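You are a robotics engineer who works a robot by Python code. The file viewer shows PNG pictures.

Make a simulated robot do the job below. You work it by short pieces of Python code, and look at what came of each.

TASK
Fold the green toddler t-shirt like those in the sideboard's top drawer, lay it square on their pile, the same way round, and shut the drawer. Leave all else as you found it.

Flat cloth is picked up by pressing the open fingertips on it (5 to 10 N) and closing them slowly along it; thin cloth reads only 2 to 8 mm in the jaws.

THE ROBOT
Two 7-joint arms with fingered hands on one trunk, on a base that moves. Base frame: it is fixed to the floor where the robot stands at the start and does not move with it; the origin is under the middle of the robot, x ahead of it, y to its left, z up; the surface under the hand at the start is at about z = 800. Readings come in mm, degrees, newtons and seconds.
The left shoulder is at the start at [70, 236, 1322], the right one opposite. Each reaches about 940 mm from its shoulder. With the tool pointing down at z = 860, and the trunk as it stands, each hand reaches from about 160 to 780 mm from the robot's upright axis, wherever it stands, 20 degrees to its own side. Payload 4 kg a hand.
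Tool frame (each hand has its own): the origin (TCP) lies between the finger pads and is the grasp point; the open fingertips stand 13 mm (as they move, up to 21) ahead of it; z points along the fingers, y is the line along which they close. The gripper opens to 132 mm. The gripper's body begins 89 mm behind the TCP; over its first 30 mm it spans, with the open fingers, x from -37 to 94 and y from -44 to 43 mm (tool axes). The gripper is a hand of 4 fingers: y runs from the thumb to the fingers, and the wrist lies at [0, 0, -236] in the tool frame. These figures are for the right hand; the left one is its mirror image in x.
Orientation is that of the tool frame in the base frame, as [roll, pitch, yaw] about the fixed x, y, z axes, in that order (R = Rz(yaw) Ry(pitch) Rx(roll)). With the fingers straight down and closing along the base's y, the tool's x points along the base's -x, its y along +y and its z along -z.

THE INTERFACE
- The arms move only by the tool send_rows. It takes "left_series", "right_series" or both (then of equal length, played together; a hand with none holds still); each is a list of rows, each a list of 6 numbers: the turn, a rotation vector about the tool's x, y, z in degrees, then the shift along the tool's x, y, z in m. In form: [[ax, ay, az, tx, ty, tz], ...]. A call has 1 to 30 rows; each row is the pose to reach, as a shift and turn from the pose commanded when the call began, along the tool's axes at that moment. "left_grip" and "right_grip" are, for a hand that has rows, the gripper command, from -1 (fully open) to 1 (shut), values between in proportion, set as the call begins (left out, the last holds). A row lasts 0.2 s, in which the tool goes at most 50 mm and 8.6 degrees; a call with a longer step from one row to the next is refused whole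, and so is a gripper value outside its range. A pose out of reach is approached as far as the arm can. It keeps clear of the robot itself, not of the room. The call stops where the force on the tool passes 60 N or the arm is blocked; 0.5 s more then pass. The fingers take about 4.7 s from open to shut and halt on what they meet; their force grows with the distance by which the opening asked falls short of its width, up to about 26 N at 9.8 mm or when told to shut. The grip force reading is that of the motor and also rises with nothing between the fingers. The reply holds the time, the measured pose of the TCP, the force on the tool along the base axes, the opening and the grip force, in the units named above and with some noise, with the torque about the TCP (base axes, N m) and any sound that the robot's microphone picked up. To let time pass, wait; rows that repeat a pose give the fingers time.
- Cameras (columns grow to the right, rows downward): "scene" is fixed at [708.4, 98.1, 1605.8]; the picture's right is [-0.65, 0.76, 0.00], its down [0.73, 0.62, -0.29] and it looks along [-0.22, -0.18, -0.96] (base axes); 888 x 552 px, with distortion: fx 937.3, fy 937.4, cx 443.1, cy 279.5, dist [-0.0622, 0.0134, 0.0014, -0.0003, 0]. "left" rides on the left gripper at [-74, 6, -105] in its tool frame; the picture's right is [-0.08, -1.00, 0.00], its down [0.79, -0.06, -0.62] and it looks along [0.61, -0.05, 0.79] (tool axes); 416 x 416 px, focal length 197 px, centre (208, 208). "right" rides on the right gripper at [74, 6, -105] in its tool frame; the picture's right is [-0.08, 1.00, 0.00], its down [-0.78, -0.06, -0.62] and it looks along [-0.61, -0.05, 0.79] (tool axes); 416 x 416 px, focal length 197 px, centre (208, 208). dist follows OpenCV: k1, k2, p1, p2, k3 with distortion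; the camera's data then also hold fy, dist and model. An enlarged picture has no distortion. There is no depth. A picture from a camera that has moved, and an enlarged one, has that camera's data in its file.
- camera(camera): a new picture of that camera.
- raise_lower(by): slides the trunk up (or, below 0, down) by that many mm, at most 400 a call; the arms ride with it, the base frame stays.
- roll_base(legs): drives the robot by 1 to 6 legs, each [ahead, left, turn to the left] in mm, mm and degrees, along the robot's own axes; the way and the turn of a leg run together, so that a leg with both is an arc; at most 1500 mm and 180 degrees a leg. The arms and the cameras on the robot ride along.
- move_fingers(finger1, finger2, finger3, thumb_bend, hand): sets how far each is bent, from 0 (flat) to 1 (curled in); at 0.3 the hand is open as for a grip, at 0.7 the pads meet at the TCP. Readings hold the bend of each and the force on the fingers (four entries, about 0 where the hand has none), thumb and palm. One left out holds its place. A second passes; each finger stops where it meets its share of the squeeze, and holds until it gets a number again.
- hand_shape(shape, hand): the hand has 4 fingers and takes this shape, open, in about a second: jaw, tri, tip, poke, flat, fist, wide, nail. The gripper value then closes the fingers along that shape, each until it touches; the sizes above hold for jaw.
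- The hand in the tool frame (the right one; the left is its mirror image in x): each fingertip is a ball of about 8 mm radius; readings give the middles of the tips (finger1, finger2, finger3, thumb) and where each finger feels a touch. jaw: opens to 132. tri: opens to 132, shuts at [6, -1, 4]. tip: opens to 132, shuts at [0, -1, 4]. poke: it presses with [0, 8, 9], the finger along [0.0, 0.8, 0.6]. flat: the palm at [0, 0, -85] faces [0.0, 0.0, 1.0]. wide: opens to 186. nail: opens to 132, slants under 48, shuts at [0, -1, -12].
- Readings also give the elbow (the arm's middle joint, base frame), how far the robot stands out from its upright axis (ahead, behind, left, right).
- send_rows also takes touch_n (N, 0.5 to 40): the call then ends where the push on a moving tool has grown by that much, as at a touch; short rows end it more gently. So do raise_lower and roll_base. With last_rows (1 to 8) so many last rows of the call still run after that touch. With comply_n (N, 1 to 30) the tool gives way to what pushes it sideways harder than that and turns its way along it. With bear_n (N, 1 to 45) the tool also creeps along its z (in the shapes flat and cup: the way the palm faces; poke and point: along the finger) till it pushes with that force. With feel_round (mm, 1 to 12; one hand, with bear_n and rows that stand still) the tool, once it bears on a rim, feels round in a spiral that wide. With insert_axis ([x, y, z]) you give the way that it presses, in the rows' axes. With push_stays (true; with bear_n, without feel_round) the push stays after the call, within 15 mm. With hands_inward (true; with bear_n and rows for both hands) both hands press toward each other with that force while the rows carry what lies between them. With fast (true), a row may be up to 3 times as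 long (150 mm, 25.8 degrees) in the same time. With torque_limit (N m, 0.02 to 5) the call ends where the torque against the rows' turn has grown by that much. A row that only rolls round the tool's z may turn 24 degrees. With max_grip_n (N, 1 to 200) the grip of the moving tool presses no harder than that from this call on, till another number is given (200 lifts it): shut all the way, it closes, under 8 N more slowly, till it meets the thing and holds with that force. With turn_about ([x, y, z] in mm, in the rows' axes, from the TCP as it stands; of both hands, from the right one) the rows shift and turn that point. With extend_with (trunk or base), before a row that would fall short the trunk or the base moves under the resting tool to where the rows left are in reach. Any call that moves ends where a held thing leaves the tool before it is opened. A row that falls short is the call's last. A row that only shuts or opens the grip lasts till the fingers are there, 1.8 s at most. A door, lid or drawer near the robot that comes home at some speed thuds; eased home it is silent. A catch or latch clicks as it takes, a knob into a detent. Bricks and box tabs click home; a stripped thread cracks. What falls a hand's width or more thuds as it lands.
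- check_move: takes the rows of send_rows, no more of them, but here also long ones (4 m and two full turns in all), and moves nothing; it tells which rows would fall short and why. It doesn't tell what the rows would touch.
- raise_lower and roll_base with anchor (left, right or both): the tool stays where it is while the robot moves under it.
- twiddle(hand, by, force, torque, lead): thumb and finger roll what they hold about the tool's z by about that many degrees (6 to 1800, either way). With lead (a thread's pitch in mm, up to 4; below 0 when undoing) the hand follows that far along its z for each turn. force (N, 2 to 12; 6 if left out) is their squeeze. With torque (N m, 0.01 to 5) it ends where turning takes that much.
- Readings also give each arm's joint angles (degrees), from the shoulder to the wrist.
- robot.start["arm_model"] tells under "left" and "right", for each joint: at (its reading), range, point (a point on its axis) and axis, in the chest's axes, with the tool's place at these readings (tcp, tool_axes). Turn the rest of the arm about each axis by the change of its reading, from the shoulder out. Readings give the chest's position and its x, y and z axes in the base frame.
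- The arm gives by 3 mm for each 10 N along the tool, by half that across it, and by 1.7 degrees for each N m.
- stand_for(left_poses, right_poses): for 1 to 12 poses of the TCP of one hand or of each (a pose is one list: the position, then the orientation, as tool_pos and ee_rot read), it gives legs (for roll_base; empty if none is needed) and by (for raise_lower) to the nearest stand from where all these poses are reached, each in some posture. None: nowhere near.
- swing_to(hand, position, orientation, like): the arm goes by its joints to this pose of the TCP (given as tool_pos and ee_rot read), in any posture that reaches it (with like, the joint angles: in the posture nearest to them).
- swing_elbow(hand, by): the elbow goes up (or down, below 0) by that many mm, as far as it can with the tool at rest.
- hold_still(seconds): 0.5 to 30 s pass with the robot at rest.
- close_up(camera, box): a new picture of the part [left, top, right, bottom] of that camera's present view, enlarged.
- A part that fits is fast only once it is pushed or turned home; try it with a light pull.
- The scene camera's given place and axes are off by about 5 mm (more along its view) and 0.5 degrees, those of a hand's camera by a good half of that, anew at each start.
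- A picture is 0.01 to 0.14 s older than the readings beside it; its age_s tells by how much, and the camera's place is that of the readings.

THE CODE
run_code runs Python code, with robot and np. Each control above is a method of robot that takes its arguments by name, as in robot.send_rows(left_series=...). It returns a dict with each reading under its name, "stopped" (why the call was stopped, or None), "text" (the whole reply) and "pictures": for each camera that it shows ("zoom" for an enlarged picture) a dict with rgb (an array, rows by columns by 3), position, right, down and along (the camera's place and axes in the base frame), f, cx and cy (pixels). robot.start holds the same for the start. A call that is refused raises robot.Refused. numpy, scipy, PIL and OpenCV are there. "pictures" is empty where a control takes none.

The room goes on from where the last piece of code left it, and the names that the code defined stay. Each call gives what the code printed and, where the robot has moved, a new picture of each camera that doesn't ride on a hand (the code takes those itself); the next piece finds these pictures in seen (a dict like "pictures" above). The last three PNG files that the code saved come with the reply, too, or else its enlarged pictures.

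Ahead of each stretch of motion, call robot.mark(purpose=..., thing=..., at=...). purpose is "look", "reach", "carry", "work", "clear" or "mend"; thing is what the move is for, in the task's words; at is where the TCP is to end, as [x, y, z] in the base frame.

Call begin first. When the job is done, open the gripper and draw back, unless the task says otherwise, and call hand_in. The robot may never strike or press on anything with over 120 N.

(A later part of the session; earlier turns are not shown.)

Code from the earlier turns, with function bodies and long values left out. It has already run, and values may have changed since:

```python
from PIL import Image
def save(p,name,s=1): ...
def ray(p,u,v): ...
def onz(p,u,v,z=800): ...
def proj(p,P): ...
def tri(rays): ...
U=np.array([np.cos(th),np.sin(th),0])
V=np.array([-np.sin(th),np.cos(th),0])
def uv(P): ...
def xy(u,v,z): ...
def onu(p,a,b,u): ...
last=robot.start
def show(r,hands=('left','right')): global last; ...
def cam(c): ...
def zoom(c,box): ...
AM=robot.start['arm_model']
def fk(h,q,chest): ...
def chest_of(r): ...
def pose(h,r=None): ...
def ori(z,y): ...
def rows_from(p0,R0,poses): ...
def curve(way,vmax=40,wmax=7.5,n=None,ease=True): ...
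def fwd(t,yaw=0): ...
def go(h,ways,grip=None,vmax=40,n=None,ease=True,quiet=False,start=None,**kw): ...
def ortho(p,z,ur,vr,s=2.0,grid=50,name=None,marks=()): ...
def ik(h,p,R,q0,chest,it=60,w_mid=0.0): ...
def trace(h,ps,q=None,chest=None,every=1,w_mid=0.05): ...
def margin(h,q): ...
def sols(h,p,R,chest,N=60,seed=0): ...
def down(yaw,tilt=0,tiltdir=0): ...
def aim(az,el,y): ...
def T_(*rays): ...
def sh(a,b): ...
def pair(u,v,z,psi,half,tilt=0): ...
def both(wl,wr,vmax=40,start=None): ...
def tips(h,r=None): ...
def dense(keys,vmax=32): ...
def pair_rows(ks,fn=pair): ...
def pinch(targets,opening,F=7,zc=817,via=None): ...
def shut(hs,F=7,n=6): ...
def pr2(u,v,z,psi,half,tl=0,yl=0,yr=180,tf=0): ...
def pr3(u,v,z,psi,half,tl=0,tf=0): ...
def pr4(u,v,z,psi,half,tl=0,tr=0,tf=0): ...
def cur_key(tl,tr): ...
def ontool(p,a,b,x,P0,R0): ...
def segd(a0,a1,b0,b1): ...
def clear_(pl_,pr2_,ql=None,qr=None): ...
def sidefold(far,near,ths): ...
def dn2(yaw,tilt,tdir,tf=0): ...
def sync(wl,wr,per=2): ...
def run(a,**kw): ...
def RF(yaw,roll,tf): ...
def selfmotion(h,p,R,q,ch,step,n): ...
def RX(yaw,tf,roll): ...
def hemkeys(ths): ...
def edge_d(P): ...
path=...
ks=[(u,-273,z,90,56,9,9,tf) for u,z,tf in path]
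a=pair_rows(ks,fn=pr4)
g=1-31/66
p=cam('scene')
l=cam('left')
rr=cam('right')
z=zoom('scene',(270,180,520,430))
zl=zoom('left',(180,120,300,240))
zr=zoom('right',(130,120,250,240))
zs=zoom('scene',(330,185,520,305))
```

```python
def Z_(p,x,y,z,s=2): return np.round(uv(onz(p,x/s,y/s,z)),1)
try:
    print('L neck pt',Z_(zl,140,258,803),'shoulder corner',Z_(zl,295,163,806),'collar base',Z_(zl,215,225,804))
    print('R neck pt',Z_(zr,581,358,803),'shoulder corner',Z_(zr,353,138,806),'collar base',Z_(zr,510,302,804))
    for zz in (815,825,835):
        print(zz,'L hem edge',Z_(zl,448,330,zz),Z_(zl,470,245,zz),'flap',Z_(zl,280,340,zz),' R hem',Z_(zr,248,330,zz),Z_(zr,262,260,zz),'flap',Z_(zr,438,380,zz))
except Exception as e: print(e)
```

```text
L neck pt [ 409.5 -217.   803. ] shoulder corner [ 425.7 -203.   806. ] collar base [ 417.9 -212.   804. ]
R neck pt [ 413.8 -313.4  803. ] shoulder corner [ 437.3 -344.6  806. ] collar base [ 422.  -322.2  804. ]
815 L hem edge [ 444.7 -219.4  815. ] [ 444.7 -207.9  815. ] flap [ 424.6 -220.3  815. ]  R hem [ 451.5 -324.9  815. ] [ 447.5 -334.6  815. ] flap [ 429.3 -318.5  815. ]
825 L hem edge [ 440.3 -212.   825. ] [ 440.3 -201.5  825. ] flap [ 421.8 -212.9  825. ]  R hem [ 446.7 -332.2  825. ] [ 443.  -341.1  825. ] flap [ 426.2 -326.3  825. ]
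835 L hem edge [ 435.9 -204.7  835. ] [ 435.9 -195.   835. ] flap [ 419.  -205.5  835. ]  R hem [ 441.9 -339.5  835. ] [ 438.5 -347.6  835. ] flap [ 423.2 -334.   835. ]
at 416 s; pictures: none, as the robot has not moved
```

```python
robot.mark(purpose='reach',thing='folded green t-shirt: both shoulders with the hem',at=[float(x) for x in xy(440,-218,817)])
RL=dn2(180,9,270,6);RR=dn2(180,9,90,6)
wl=[(xy(428,-217.5,852),dn2(180,9,270,8)),(xy(439,-217.5,843),RL),(xy(440,-217.5,825),RL)]
wr=[(xy(432,-326,852),dn2(180,9,90,8)),(xy(445,-325,843),RR),(xy(446,-325,825),RR)]
a=both(wl,wr,vmax=14)
print(len(a['left_series']),robot.check_move(**a)['text'][:200])
g=1-45/66
r=run(a,left_grip=g,right_grip=g)
a={}
for h,(u,v,R) in {'left':(440,-217.5,RL),'right':(446,-325,RR)}.items():
    rr=rows_from(*pose(h),curve([pose(h),(xy(u,v,820),R)],n=2));a[h+'_series']=rr+[rr[-1]]*4
r=run(a,bear_n=7)
for h in ('left','right'): print(h,tips(h).tolist(),r[h+'_finger forces'])
l=cam('left');rr=cam('right')
Image.fromarray(np.hstack([np.asarray(l['rgb']),np.asarray(rr['rgb'])]).astype(np.uint8)).resize((1664,832),Image.LANCZOS).save('lr.png')
z=zoom('scene',(270,180,520,430));save(z,'z.png',1)
```

```text
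6 every row is in reach
left fingertips at the last pose, as now bent (base frame): [[384.0, -57.0, 822.0], [468.0, -51.0, 817.0], [401.0, -99.0, 829.0], [513.0, -33.0, 825.0]]
right fingertips at the l
t 418.1 stopped None base [152.8, -226.7, 21.2] chest z 1266.3
left uvz [ 439.9 -217.9  825.1] rot [-173.8   -8.9  -69.7] F(uvz) [-0.1 -0.4  0.1] open 45.2 grip 0.0 q [  92.2   22.6 -120.8  123.8  -54.7  -21.6    4. ] elb [ 465.    76.6 1263.2]
right uvz [ 446.1 -325.   825.4] rot [-173.9    9.4  -67.6] F(uvz) [ 0.2 -0.7 -0.1] open 45.4 grip 0.1 q [  83.7   28.6 -110.5  122.9  -62.9  -23.5   -1.6] elb [ 447.9 -643.7 1221.1]
t 419.8 stopped None base [152.8, -226.7, 21.2] chest z 1266.4
left uvz [ 440.3 -218.1  815.4] rot [-174.1   -8.9  -69.3] F(uvz) [-0.4  0.7  6.5] open 44.2 grip 0.0 q [  90.9   22.6 -121.2  122.3  -53.9  -21.9    2.9] elb [ 464.5   75.5 1255.1]
right uvz [ 446.  -324.2  816.5] rot [-173.9    8.9  -67.5] F(uvz) [-0.7 -2.6  7.7] open 43.2 grip 0.0 q [  82.7   27.9 -111.   121.4  -62.5  -24.2   -2.4] elb [ 448.6 -639.8 1215. ]
left [[336.5936761893613, -193.55070911446126, 814.0074246261672], [410.7294149795587, -219.15493012960624, 807.5486244094683], [337.78614671261914, -238.5707214834738, 820.7280273033922], [472.33779957097164, -218.81386023083928, 814.5329367851222]] [0.0, 0.5, 0.0, 0.0, 0.0, 0.0]
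right [[342.97310730117954, -348.9133592298573, 814.470255678053], [417.0766805886773, -322.75832171941306, 809.1060745800941], [349.5730225753036, -302.7929075041823, 815.5588561530086], [478.875653915201, -323.1395690032731, 815.2380845520493]] [0.0, 6.1, 0.1, 0.0, 0.0, 0.1]
at 420 s; pictures: scene, lr.png, z.png
```

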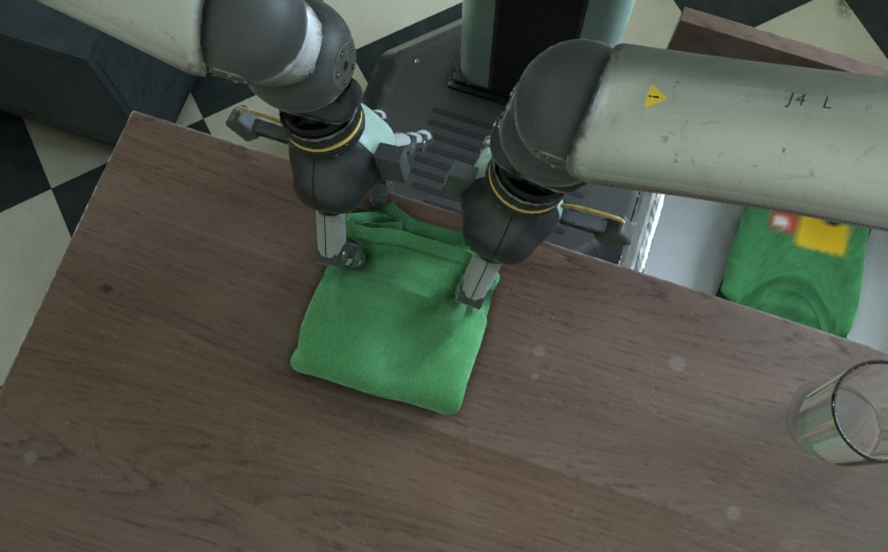

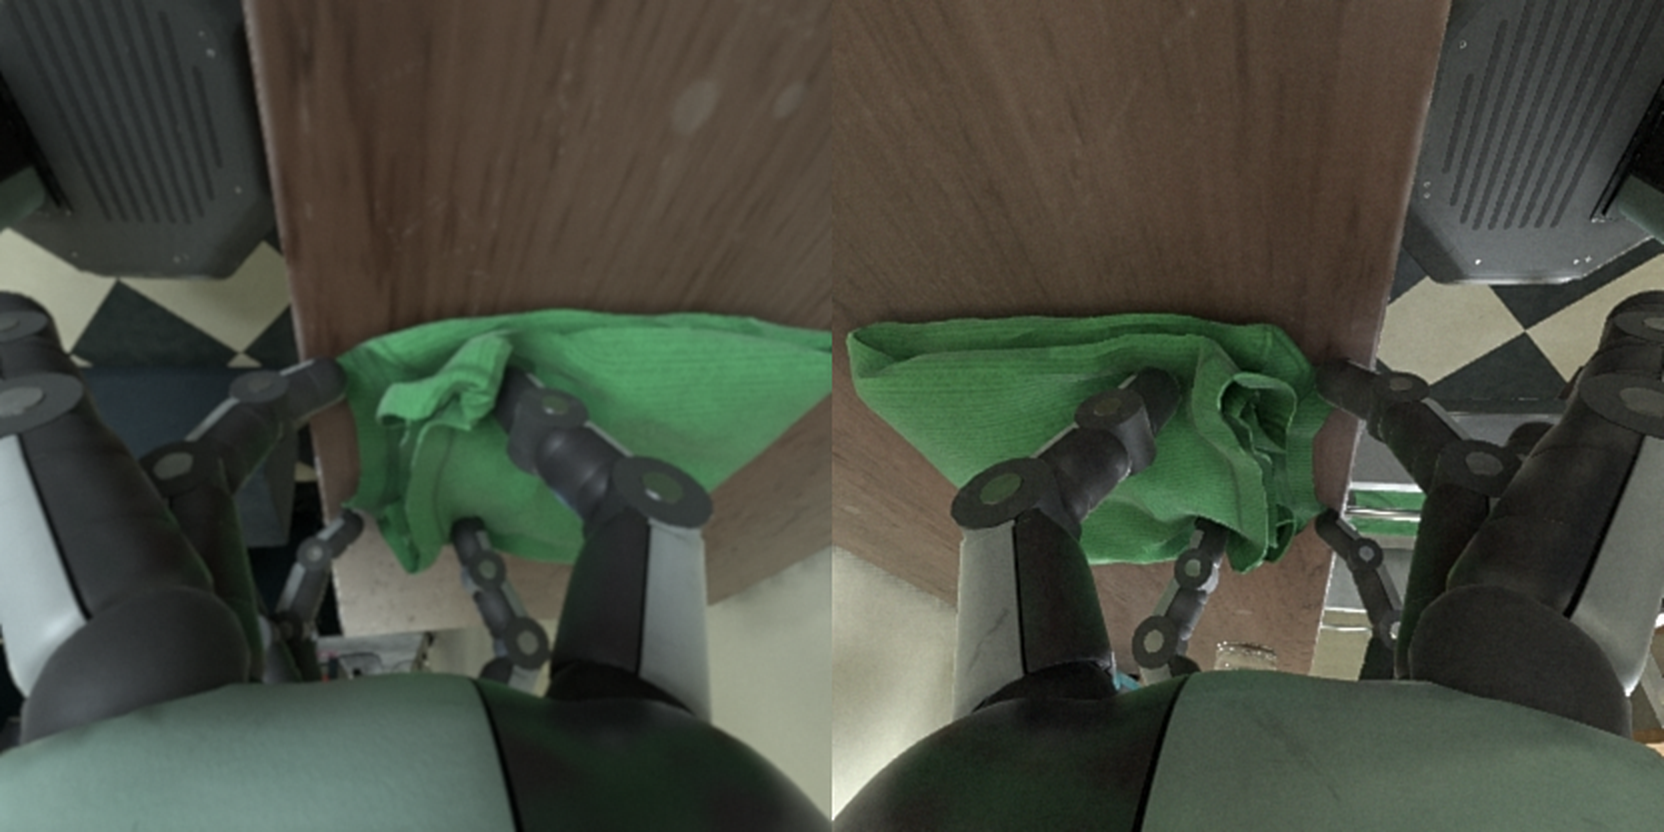

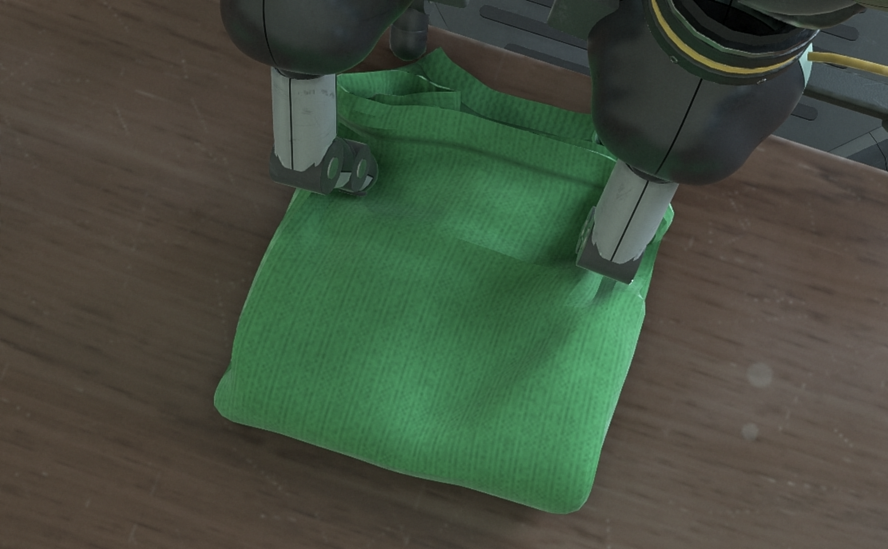

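```python
robot.mark(purpose='reach',thing='folded green t-shirt: pinch all layers',at=[float(x) for x in xy(455,-218,815)])
a={}
ops=[42,37,31.5,26,20.5,15,9.5,4,0,0,0]
for h,td in (('left',270),('right',90)):
    p0,R0=pose(h);q=uv(p0);ps=[]
    for o in ops:
        tf=max(6,np.degrees(np.arcsin(5.2/(o+17))))
        ps.append((xy(q[0]+15*(1-o/44),q[1],q[2]),dn2(180,9,td,tf)))
    a[h+'_series']=rows_from(p0,R0,ps)
r=run(a,left_grip=1,right_grip=1,bear_n=7)
for h in ('left','right'): print(h,tips(h).round(1).tolist(),r[h+'_finger forces'])
l=cam('left');rr=cam('right')
Image.fromarray(np.hstack([np.asarray(l['rgb']),np.asarray(rr['rgb'])]).astype(np.uint8)).resize((1664,832),Image.LANCZOS).save('lr.png')
z=zoom('scene',(270,180,520,430));save(z,'z.png',1)
```

```text
t 422.5 stopped None base [152.9, -226.6, 21.2] chest z 1266.4
left uvz [ 455.8 -218.9  814.3] rot [-161.8   -8.5  -71.5] F(uvz) [ 0.8 -1.1  4.2] open 5.0 grip 26.3 q [  89.6   20.1 -123.6  125.7  -54.7  -38.5    5.9] elb [ 468.    62.4 1247. ]
right uvz [ 463.1 -323.7  812. ] rot [-161.8    8.6  -66.1] F(uvz) [ 1.1 -0.7  2.8] open 7.1 grip 26.3 q [  81.    26.5 -113.8  124.4  -61.6  -40.6   -0.4] elb [ 449.1 -632.6 1204.1]
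left [[368.2, -195.4, 785.3], [449.5, -220.2, 808.3], [364.1, -241.1, 793.2], [468.6, -219.0, 814.0]] [0.0, 0.1, 0.0, 0.0, 0.0, 0.0]
right [[372.8, -347.0, 784.9], [464.1, -323.6, 808.5], [372.0, -301.4, 791.5], [482.8, -322.9, 815.5]] [0.0, 0.0, 0.0, 0.0, 0.1, 0.0]
at 422 s; pictures: scene, lr.png, z.png
```

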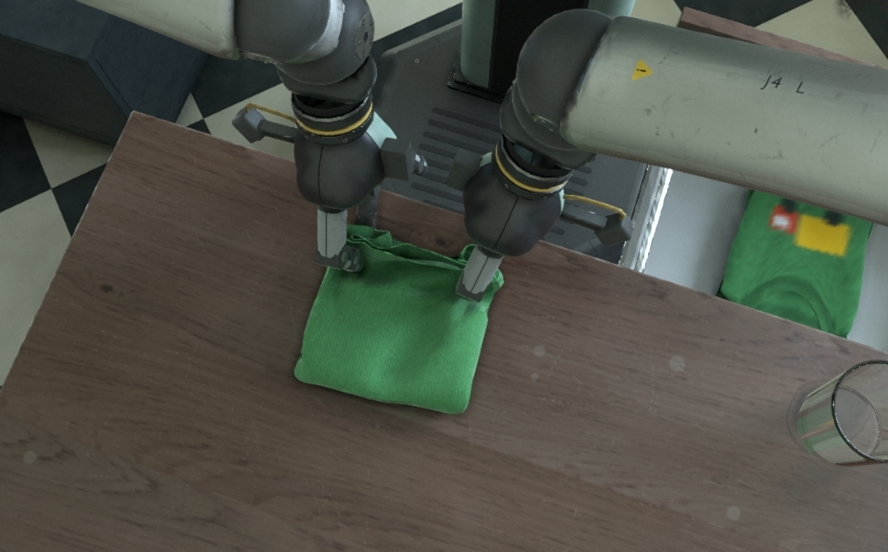

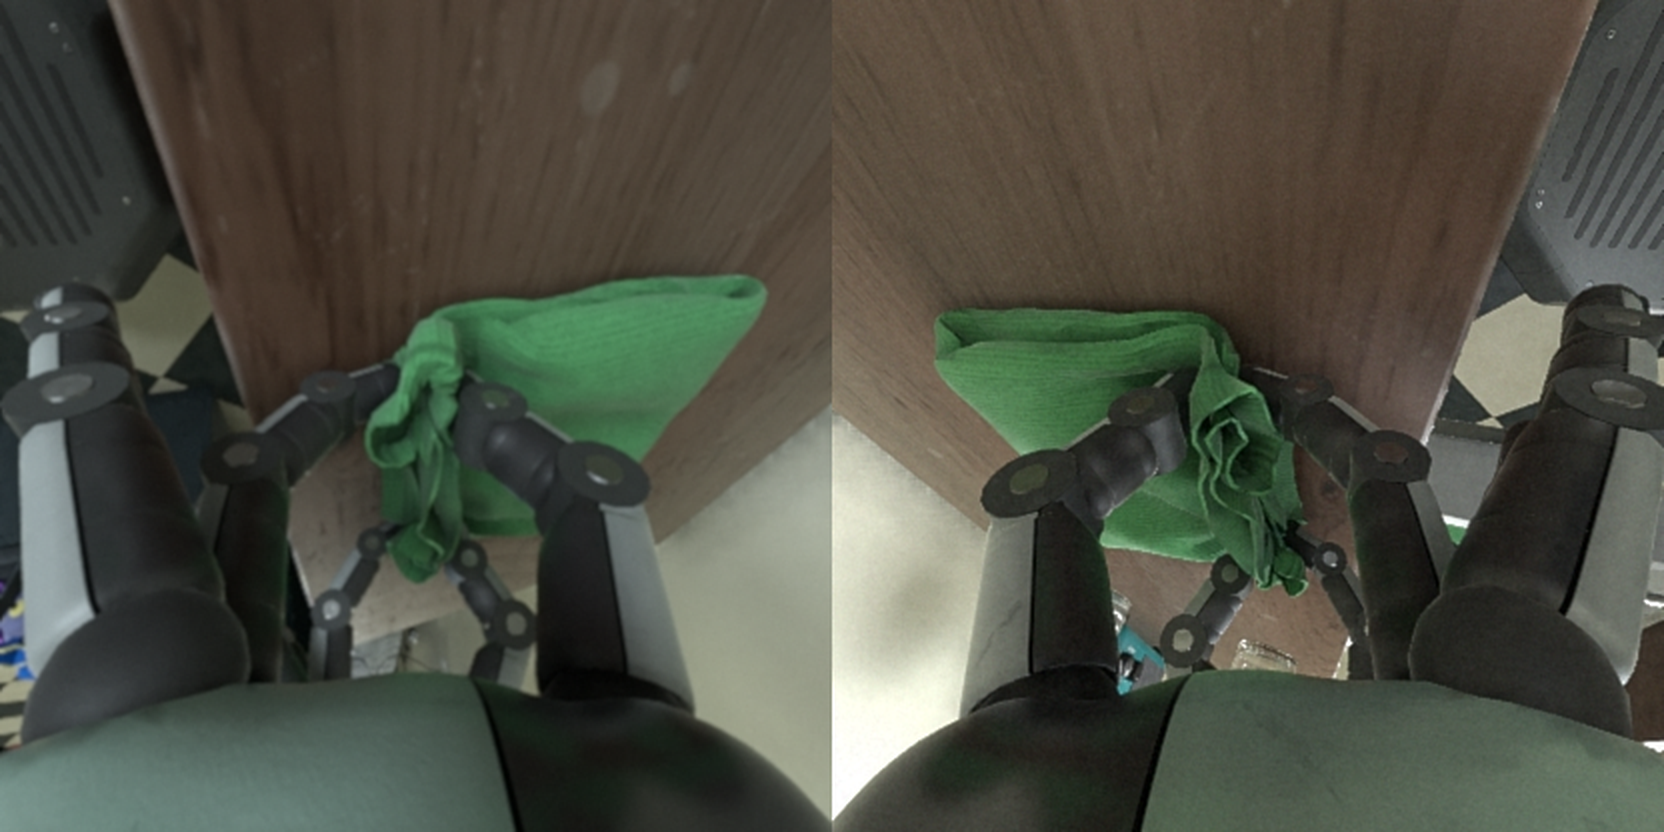

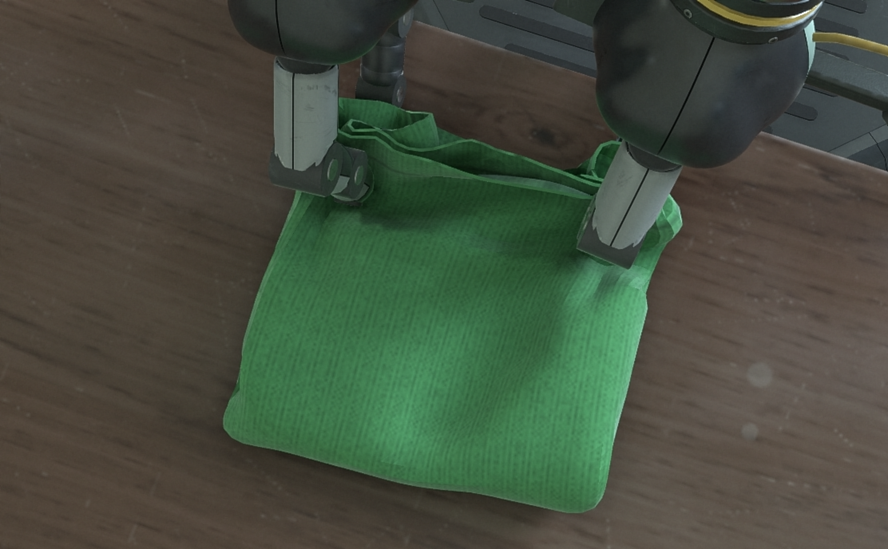

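```python
robot.mark(purpose='carry',thing='folded green t-shirt',at=[float(x) for x in xy(465,-218,960)])
a={}
for h,td in (('left',270),('right',90)):
    p0,R0=pose(h);q=uv(p0)
    vv={'left':-218.5,'right':-324.5}[h]
    ps=[(xy(q[0]+du,q[1]+(vv-q[1])*dz/46,q[2]+dz),dn2(180,9,td,18)) for du,dz in [(0,4),(1,12),(2,23),(4,34),(6,42),(7,46)]]
    a[h+'_series']=rows_from(p0,R0,ps)
r=run(a)
print(r['stands out'],r['trunk travel left (down, up)'])
l=cam('left');rr=cam('right')
Image.fromarray(np.hstack([np.asarray(l['rgb']),np.asarray(rr['rgb'])]).astype(np.uint8)).resize((1664,832),Image.LANCZOS).save('lr.png')
z=zoom('scene',(270,180,520,430));save(z,'z.png',1)
```

```text
t 424.2 stopped None base [152.8, -226.7, 21.2] chest z 1266.4
left uvz [ 463.2 -217.3  859.4] rot [-161.9   -8.4  -71.5] F(uvz) [ 0.1 -0.6  0. ] open 4.7 grip 25.4 q [  95.2   21.3 -119.7  129.7  -59.9  -32.9   10.7] elb [ 467.3   68.4 1281.3]
right uvz [ 469.1 -324.2  856.8] rot [-162.     8.6  -65.7] F(uvz) [ 0.3 -0.2 -1.4] open 7.0 grip 26.0 q [  86.3   27.2 -110.   128.6  -67.4  -34.9    4.9] elb [ 452.2 -635.8 1235.1]
[480.0, 290.0, 410.0, 440.0] [-746.0, 194.0]
at 424 s; pictures: scene, lr.png, z.png
```

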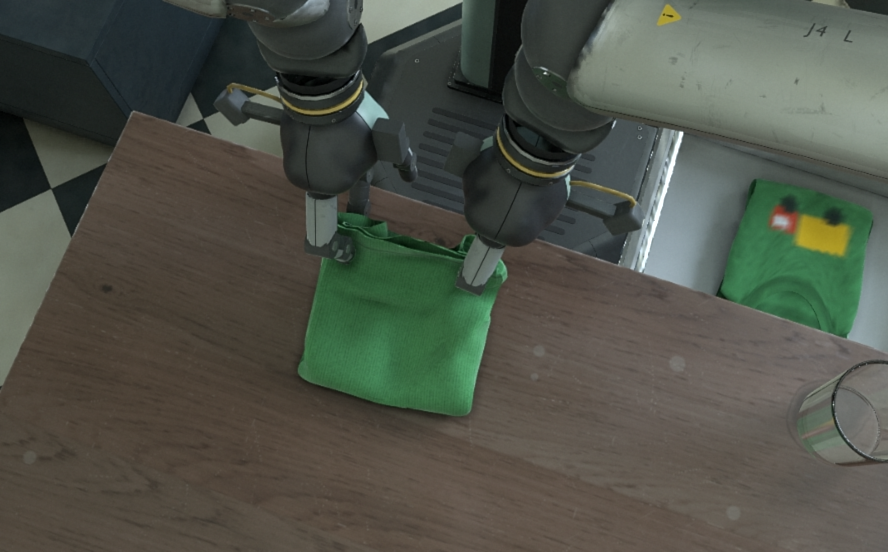

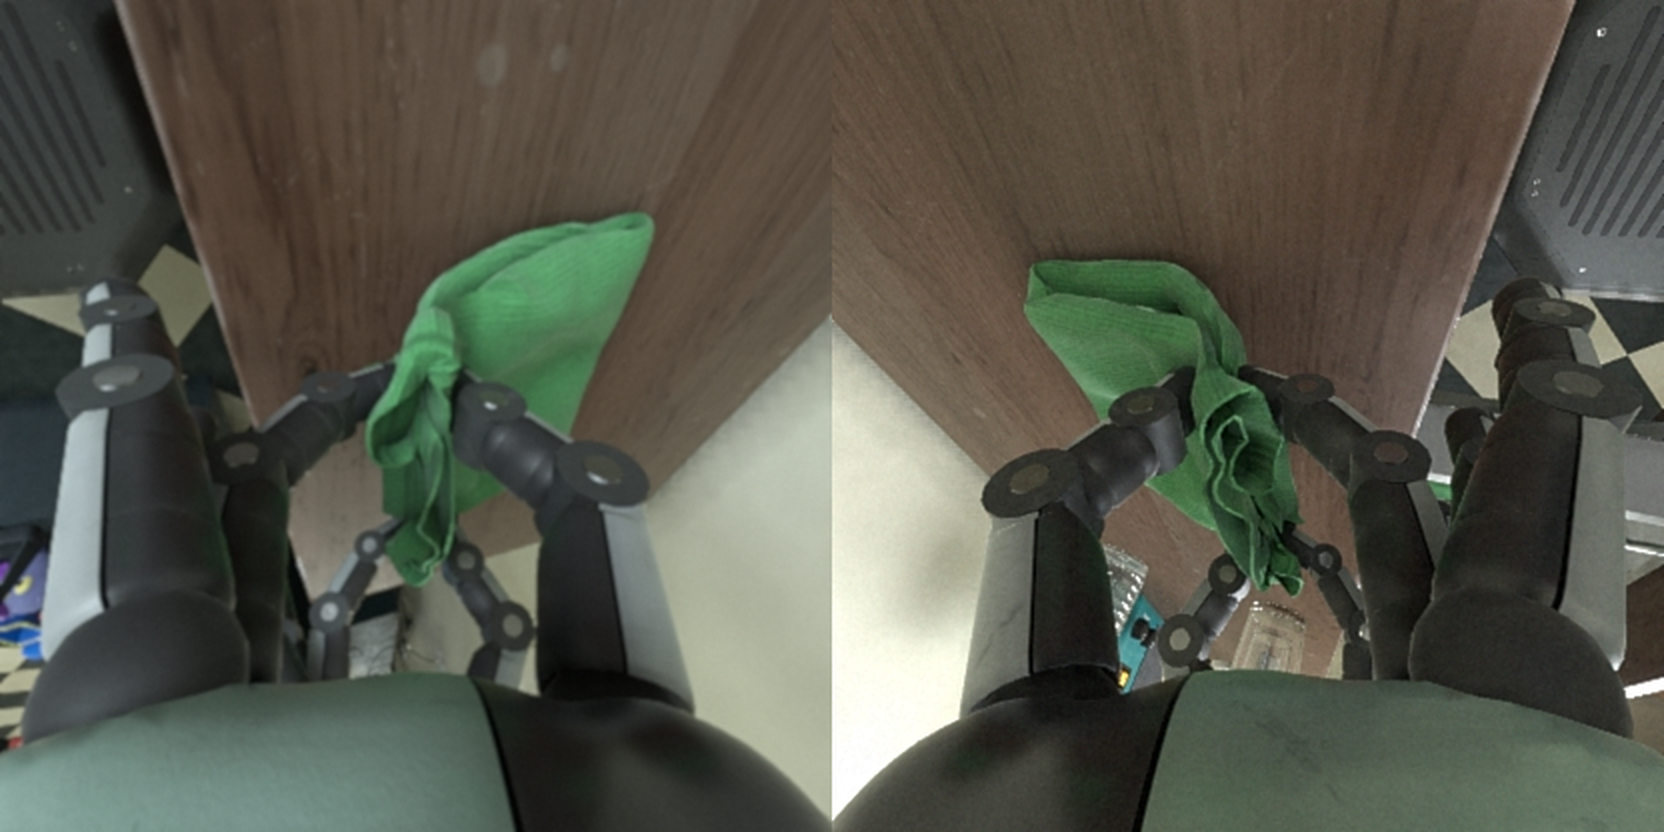

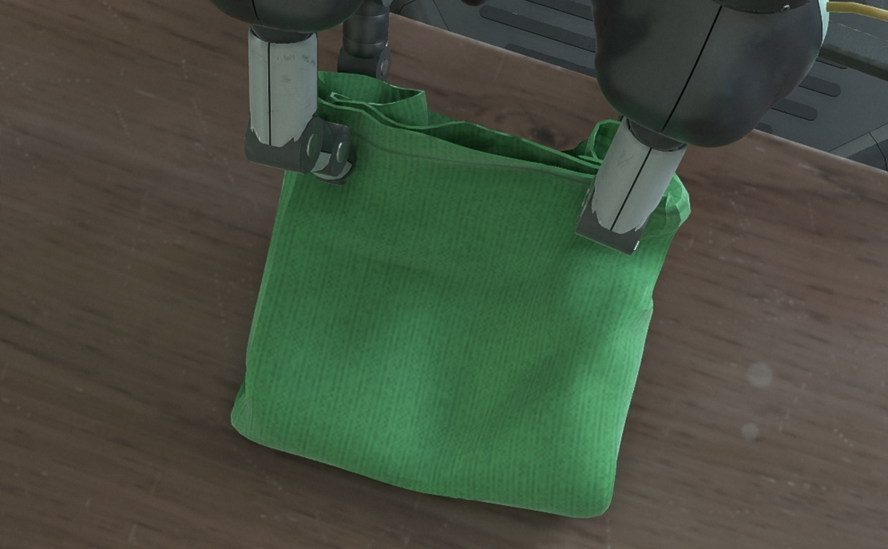

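```python
p=cam('scene')
for zz in (150,250,350):
    print(zz,uv(onz(p,462,78,zz)).round(),uv(onz(p,598,120,zz)).round(),'base front',uv(onz(p,340,172,zz)).round())
zp=zoom('scene',(690,160,888,350));save(zp,'zp.png',1)
ortho(zp,612,(130,380),(-20,240),s=3,name='op.png',grid=25)
print(last['chest position'],last['chest axes'],uv(np.r_[last['robot x, y, heading'][:2],0]))
```

```text
150 [ -72. -393.  150.] [ -72. -147.  150.] base front [ 161. -532.  150.]
250 [ -20. -378.  250.] [ -19. -149.  250.] base front [ 198. -507.  250.]
350 [  33. -362.  350.] [  34. -150.  350.] base front [ 235. -482.  350.]
[159.4, -224.2, 1266.4] [[0.932, 0.3624, -0.0034], [-0.3624, 0.932, 0.0001], [0.0032, 0.0011, 1.0]] [  59.5 -266.8    0. ]
at 424 s; pictures: zp.png, op.png
```

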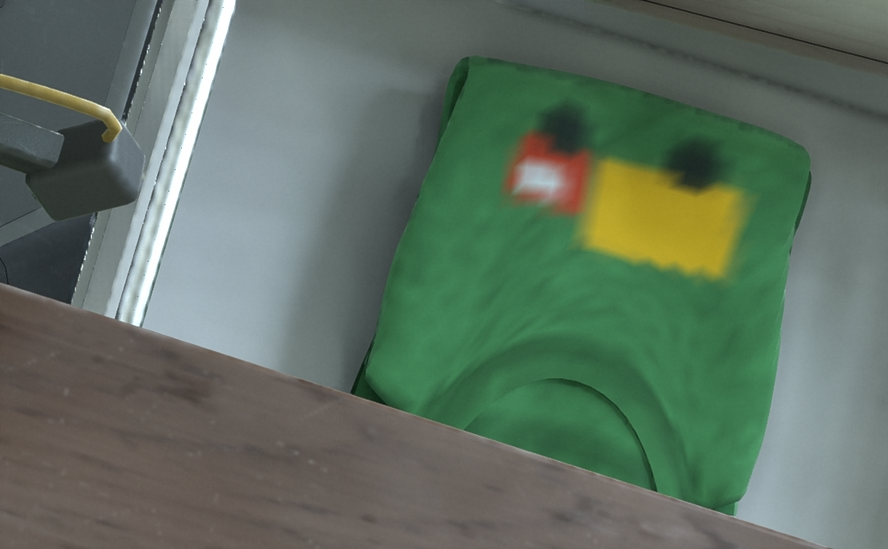

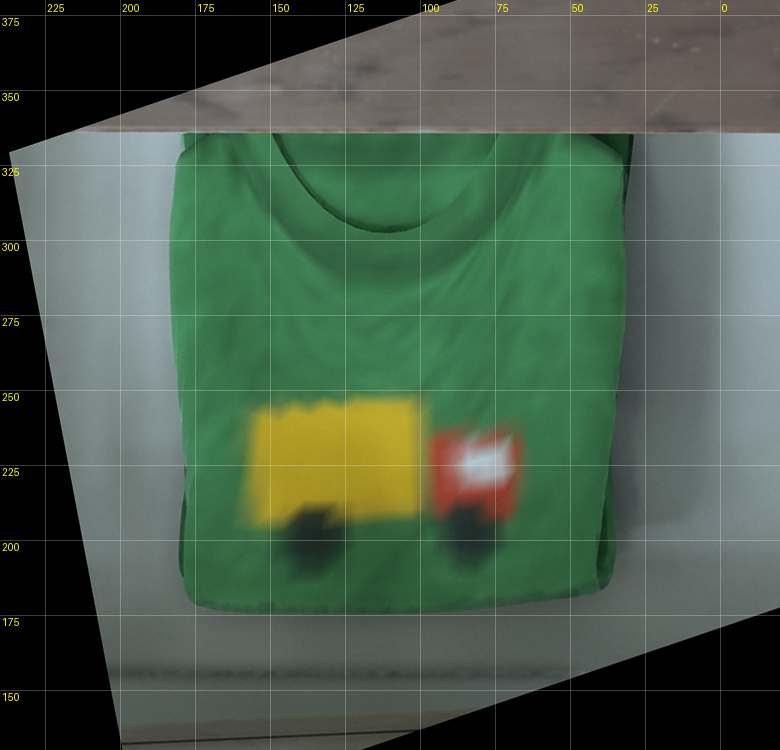

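```python
def P2(u,v,z,tf,half=53.3,tl=9,dz=1.0):
    return (xy(u,v+half,z+dz),dn2(180,tl,270,tf)),(xy(u,v-half,z-dz),dn2(180,tl,90,tf))
lift=[(468,-271,864,17.5),(472,-271,880,15),(477,-271,902,10),(480,-271,925,4),(479,-271,945,-3),(474,-271,960,-10),(468,-271,969,-17),(463,-271,973,-22),(461,-271,974,-24)]
pp=[P2(*k) for k in lift]
pp[0]=((pp[0][0][0]-2.5*U,pp[0][0][1]),(pp[0][1][0]+2.5*U,pp[0][1][1]));pp[1]=((pp[1][0][0]-1.5*U,pp[1][0][1]),(pp[1][1][0]+1.5*U,pp[1][1][1]))
A=dict(left_series=rows_from(*pose('left'),[p[0] for p in pp]),right_series=rows_from(*pose('right'),[p[1] for p in pp]))
print(robot.check_move(**A)['text'][:120])
ql=trace('left',[p[0] for p in pp],every=4);qr=trace('right',[p[1] for p in pp],every=4)
c0,cR=chest_of(last);ch2=(c0-200*U+375*V,cR)
lay=[(261,108,974,-24),(245,108,900,-26),(225,108,820,-28),(218,108,745,-28),(250,108,725,-25),(290,108,685,-17),(315,108,640,-8),(350,108,640,5)]
pl=[P2(*k) for k in lay]
ql2=trace('left',[p[0] for p in pl],q=ql,chest=ch2);qr2=trace('right',[p[1] for p in pl],q=qr,chest=ch2)
print(AM['left']['range'],AM['right']['range'])
```

```text
every row is in reach
left fingertips at the last pose, as now bent (base frame): [[426.0, -43.0, 1003.0], [500.0, -39.0
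1 [ 465.5 -217.7  865. ] [  92.2   23.7 -115.   128.7  -63.5  -31.9    8.5] 0.0 0.0 elb [ 461.9   81.9 1266.1] d 352
5 [ 479.  -217.7  946. ] [ 102.8   27.4 -107.6  118.5  -65.4    7.4    1.3] 0.0 0.0 elb [ 448.4  101.7 1328.8] d 399
9 [ 461.  -217.7  975. ] [ 106.3   23.5 -112.1  105.5  -64.8   35.2   -4.6] 0.0 0.0 elb [ 452.3   80.3 1348. ] d 456
1 [ 470.5 -324.3  863. ] [  87.6   27.4 -110.2  128.   -66.7  -33.     4.3] 0.0 0.0 elb [ 451.5 -636.6 1242.6] d 354
5 [ 479.  -324.3  944. ] [ 102.3   28.7 -107.5  118.9  -65.8    7.1    0. ] 0.0 0.0 elb [ 444.1 -643.1 1325.7] d 397
9 [ 461.  -324.3  973. ] [ 106.2   24.4 -112.4  105.8  -65.2   35.    -5.8] 0.0 0.0 elb [ 448.9 -619.7 1347.2] d 455
1 [261.  161.3 975. ] [ 106.6   24.  -112.5  105.8  -64.7   35.3   -4.9] 0.0 0.0 elb [ 251.   458.2 1349.2] d 455
2 [245.  161.3 901. ] [  97.1   23.  -114.3  103.2  -62.9   28.6   -7.3] 0.0 0.0 elb [ 262.2  452.7 1294.5] d 467
3 [225.  161.3 821. ] [  85.9   21.4 -115.    97.5  -62.    22.2  -12. ] 0.0 0.0 elb [ 264.1  443.7 1229.8] d 491
4 [218.  161.3 746. ] [  75.7   19.1 -114.5   88.2  -61.6   16.7  -18.9] 0.0 0.0 elb [ 256.1  430.  1170.7] d 526
5 [250.  161.3 726. ] [  73.2   17.3 -112.6   80.8  -62.9   14.7  -24.3] 0.0 0.0 elb [ 254.3  419.2 1156.6] d 551
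6 [290.  161.3 686. ] [  68.6   16.1 -110.1   73.7  -60.6    6.4  -30.6] 0.0 0.0 elb [ 246.5  411.1 1131.7] d 575
7 [315.  161.3 641. ] [  62.    16.2 -106.3   69.6  -55.7   -5.2  -37.2] 0.0 0.0 elb [ 229.9  411.6 1098.3] d 591
8 [350.  161.3 641. ] [  58.6   20.4 -101.8   75.7  -49.1  -20.7  -42. ] 0.0 0.0 elb [ 216.   435.6 1086.1] d 578
1 [261.   54.7 973. ] [ 106.3   23.8 -112.6  105.5  -64.7   35.2   -5.3] 0.0 0.0 elb [ 250.  -241.2 1348. ] d 456
2 [245.   54.7 899. ] [  96.8   22.7 -114.3  102.9  -62.9   28.5   -7.8] 0.0 0.0 elb [ 261.  -235.6 1293.4] d 468
3 [225.   54.7 819. ] [  85.7   21.1 -115.    97.1  -62.1   22.1  -12.5] 0.0 0.0 elb [ 262.7 -226.5 1228.7] d 492
4 [218.   54.7 744. ] [  75.5   18.8 -114.6   87.7  -61.7   16.7  -19.4] 0.0 0.0 elb [ 254.5 -212.5 1169.6] d 528
5 [250.   54.7 724. ] [  72.9   17.  -112.6   80.2  -63.    14.8  -24.8] 0.0 0.0 elb [ 252.7 -201.5 1155.4] d 553
6 [290.   54.7 684. ] [  68.3   15.7 -110.1   73.   -60.6    6.5  -31.2] 0.0 0.0 elb [ 244.8 -193.3 1130.5] d 577
7 [315.   54.7 639. ] [  61.7   15.9 -106.2   68.9  -55.6   -5.1  -37.8] 0.0 0.0 elb [ 228.  -193.7 1097.2] d 593
8 [350.   54.7 639. ] [  58.4   20.1 -101.8   75.1  -48.9  -20.6  -42.6] 0.0 0.0 elb [ 214.  -218.1 1085. ] d 580
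[[-66.0, 170.0], [-23.0, 147.0], [-147.0, 147.0], [2.0, 144.0], [-84.0, 84.0], [-115.0, 115.0], [-172.0, 172.0]] [[-66.0, 170.0], [-23.0, 147.0], [-147.0, 147.0], [2.0, 144.0], [-84.0, 84.0], [-115.0, 115.0], [-172.0, 172.0]]
at 424 s; pictures: scene
```

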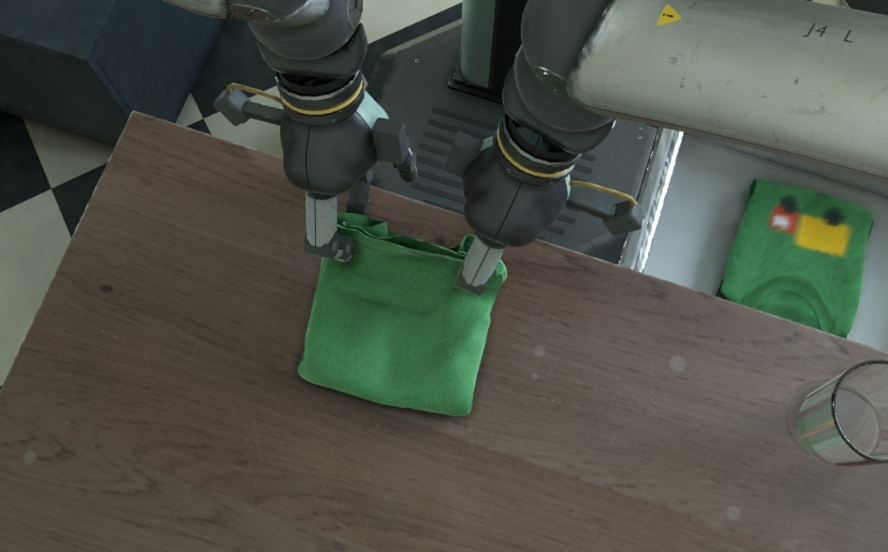

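```python
robot.mark(purpose='carry',thing='folded green t-shirt',at=[float(x) for x in xy(461,-218,975)])
r=run(A)
def lr(name='lr.png'):
    global l,rr
    l=cam('left');rr=cam('right')
    Image.fromarray(np.hstack([np.asarray(l['rgb']),np.asarray(rr['rgb'])]).astype(np.uint8)).resize((1664,832),Image.LANCZOS).save(name)
lr()
```

```text
t 426.5 stopped None base [152.8, -226.7, 21.3] chest z 1266.0
left uvz [ 460.6 -217.8  975.3] rot [155.6  -8.5 -64.8] F(uvz) [ 0.2 -0.7 -0.1] open 4.7 grip 26.0 q [ 104.7   24.8 -109.3  106.7  -67.    33.9   -4.5] elb [ 452.9   86.8 1339.9]
right uvz [ 461.2 -324.   973.5] rot [155.4   8.1 -72.3] F(uvz) [-0.4 -1.8  1.6] open 6.2 grip 26.6 q [ 103.1   25.4 -107.5  106.1  -69.9   33.2   -6.3] elb [ 451.8 -626.2 1331.1]
at 427 s; pictures: scene, lr.png
```

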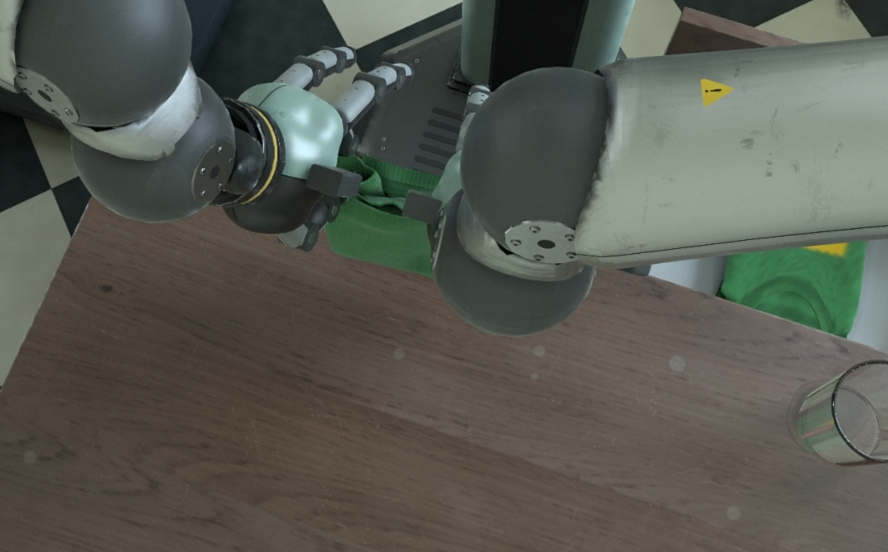

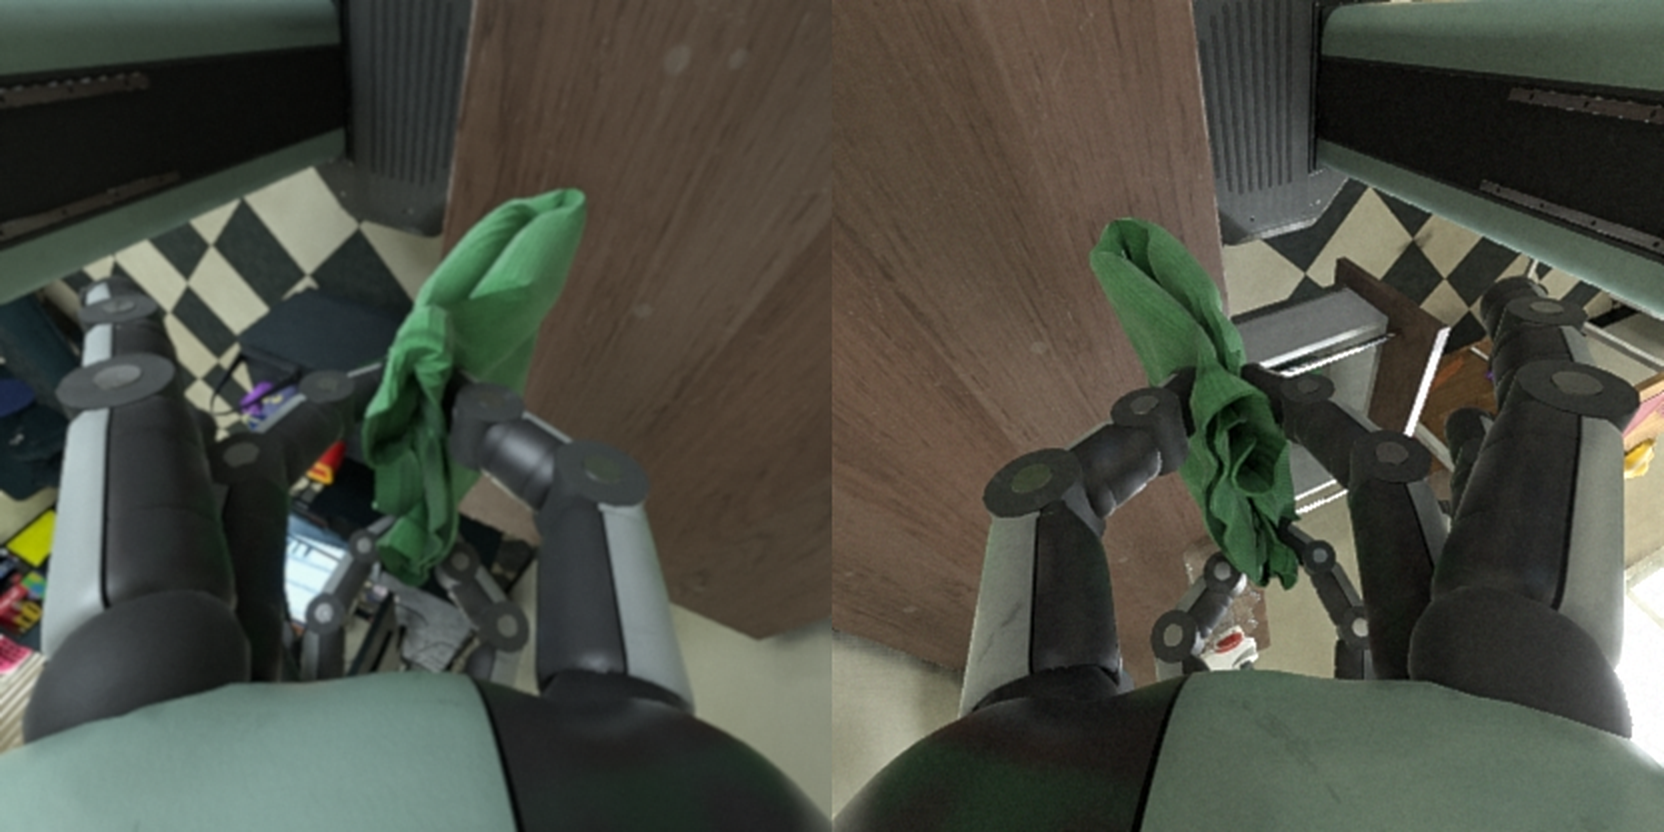

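```python
ortho(rr,0,(-700,450),(-300,900),s=0.7,grid=100,name='fl.png')
zs=zoom('scene',(290,130,470,300));save(zs,'zs.png',1)
zl=zoom('left',(190,80,310,200));zr=zoom('right',(110,90,230,210))
Image.fromarray(np.hstack([np.asarray(zl['rgb']),np.asarray(zr['rgb'])]).astype(np.uint8)).resize((1664,832),Image.LANCZOS).save('lr.png')
print(np.asarray(zs['rgb']).shape)
```

```text
(549, 888, 3)
at 428 s; pictures: fl.png, zs.png, lr.png
```

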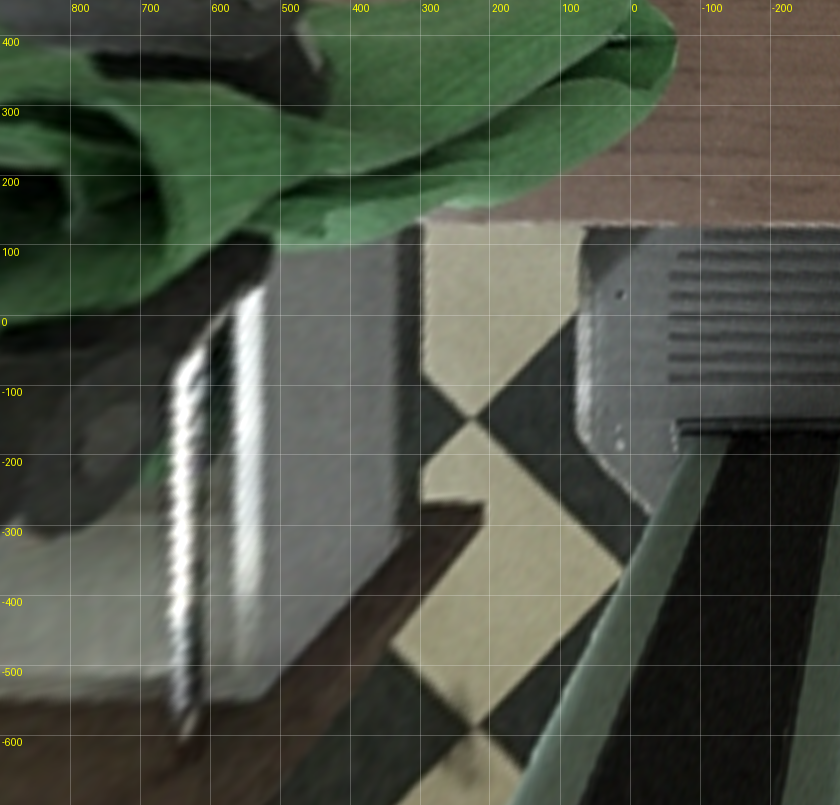

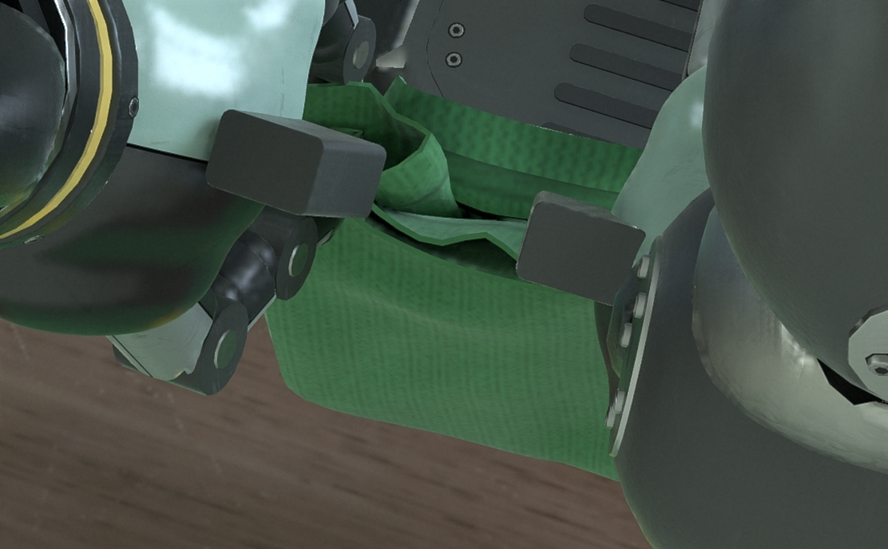

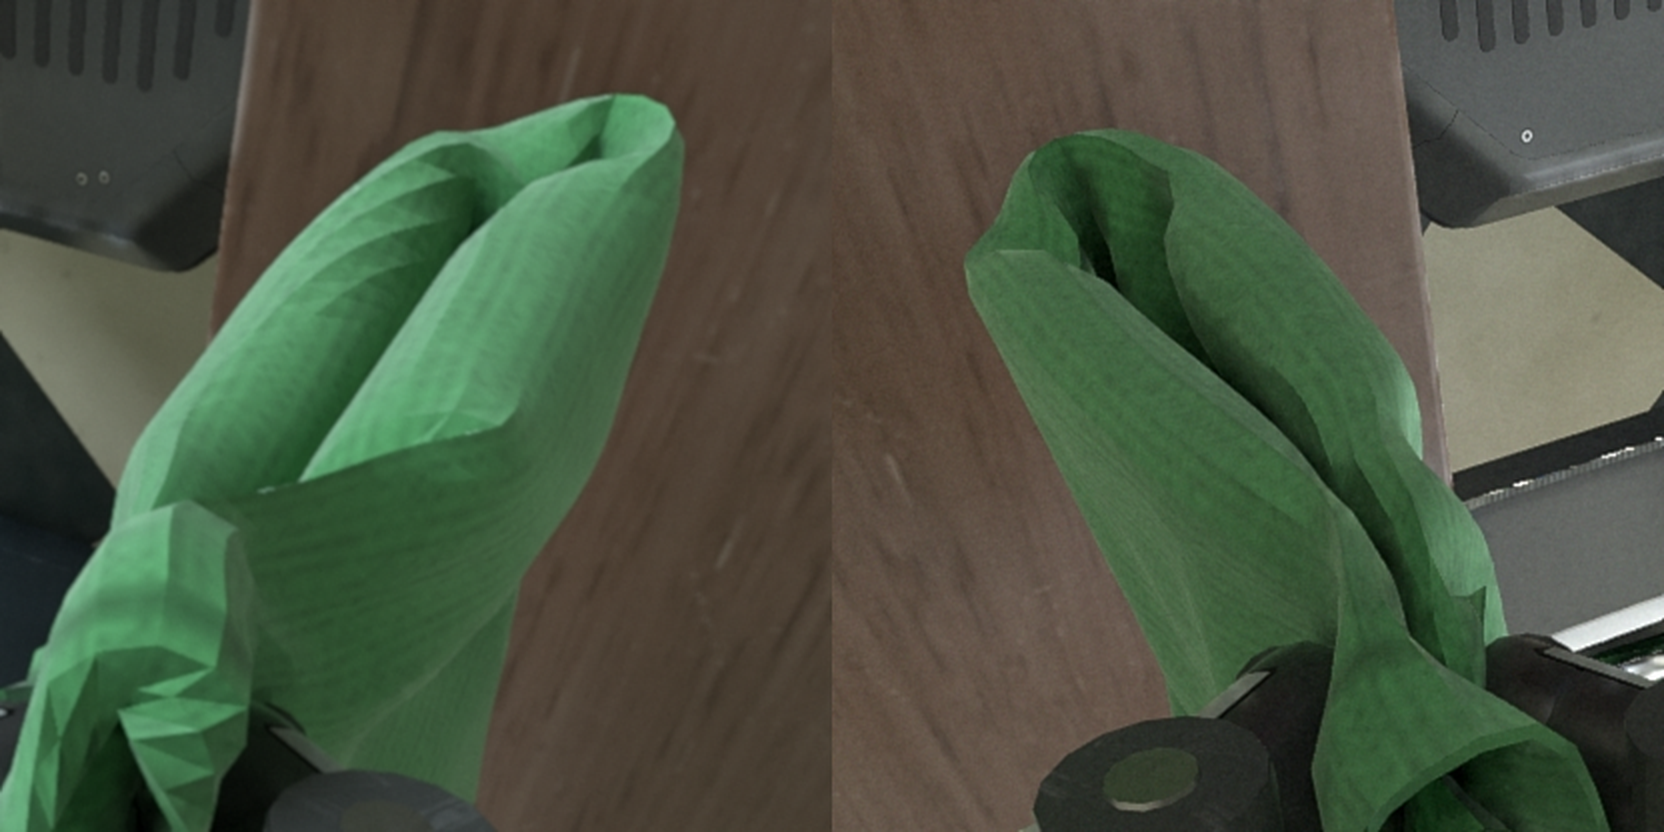

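```python
def onv(p,x,y,v):
    o,d=ray(p,x,y);t=(v-o@V)/(d@V);return uv(o+t*d).round(1)
for v in (-190,-195,-200): print('left corner',onv(zl,645/2,100/2,v),onv(zl,440/2,133/2,v))
for v in (-335,-340,-345): print('right corner',onv(zr,(1090-832)/2,132/2,v),onv(zr,(967-832)/2,260/2,v))
print(T_(ray(zs,295,398),ray(zr,(967-832)/2,260/2)))
print(T_(ray(zs,295,398),ray(zr,(1040-832)/2,148/2)))
for zz in (840,850,860): print(uv(onz(zs,295,398,zz)).round(1),uv(onz(zs,450,436,zz)).round(1),uv(onz(zs,615,480,zz)).round(1))
```

```text
left corner [ 473.9 -190.   826.9] [ 452.  -190.   860.3]
left corner [ 472.5 -195.   808.4] [ 448.8 -195.   844.3]
left corner [ 471.  -200.   789.8] [ 445.5 -200.   828.4]
right corner [ 465.4 -335.   824. ] [ 490.9 -335.   860.2]
right corner [ 467.3 -340.   839.1] [ 491.1 -340.   873. ]
right corner [ 469.2 -345.   854.2] [ 491.3 -345.   885.8]
(array([ 491.1, -333.7,  856.5]), array([0.3, 0.3]))
(array([ 479.1, -338.3,  829.9]), array([5.2, 5.2]))
[ 486.9 -337.5  840. ] [ 483.6 -294.7  840. ] [ 481.  -249.2  840. ]
[ 489.6 -335.3  850. ] [ 486.4 -293.   850. ] [ 483.8 -248.1  850. ]
[ 492.4 -333.   860. ] [ 489.1 -291.4  860. ] [ 486.6 -247.1  860. ]
at 428 s; pictures: none, as the robot has not moved
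```

```python
robot.mark(purpose='carry',thing='folded green t-shirt to the drawer',at=[float(x) for x in xy(251,155,975)])
r=robot.roll_base(legs=[[-210,372,0]]);show(r)
print(uv(np.r_[r['robot x, y, heading'][:2],0]))
lr()
```

```text
t 431.2 stopped None base [-170.0, 56.5, 20.8] chest z 1266.2
left uvz [260.6 159.7 975.2] rot [155.7  -8.5 -65.4] F(uvz) [-0.1 -0.8 -0.3] open 4.7 grip 26.5 q [ 104.7   24.8 -109.3  106.7  -67.    33.8   -4.5] elb [ 256.8  463.4 1339.9]
right uvz [260.6  53.7 973.7] rot [155.5   8.  -72.9] F(uvz) [-0.4 -2.1  2. ] open 6.2 grip 26.1 q [ 103.1   25.4 -107.5  106.1  -69.9   33.1   -6.3] elb [ 248.4 -249.  1331. ]
[-137.7  114.6    0. ]
at 431 s; pictures: scene, lr.png
```

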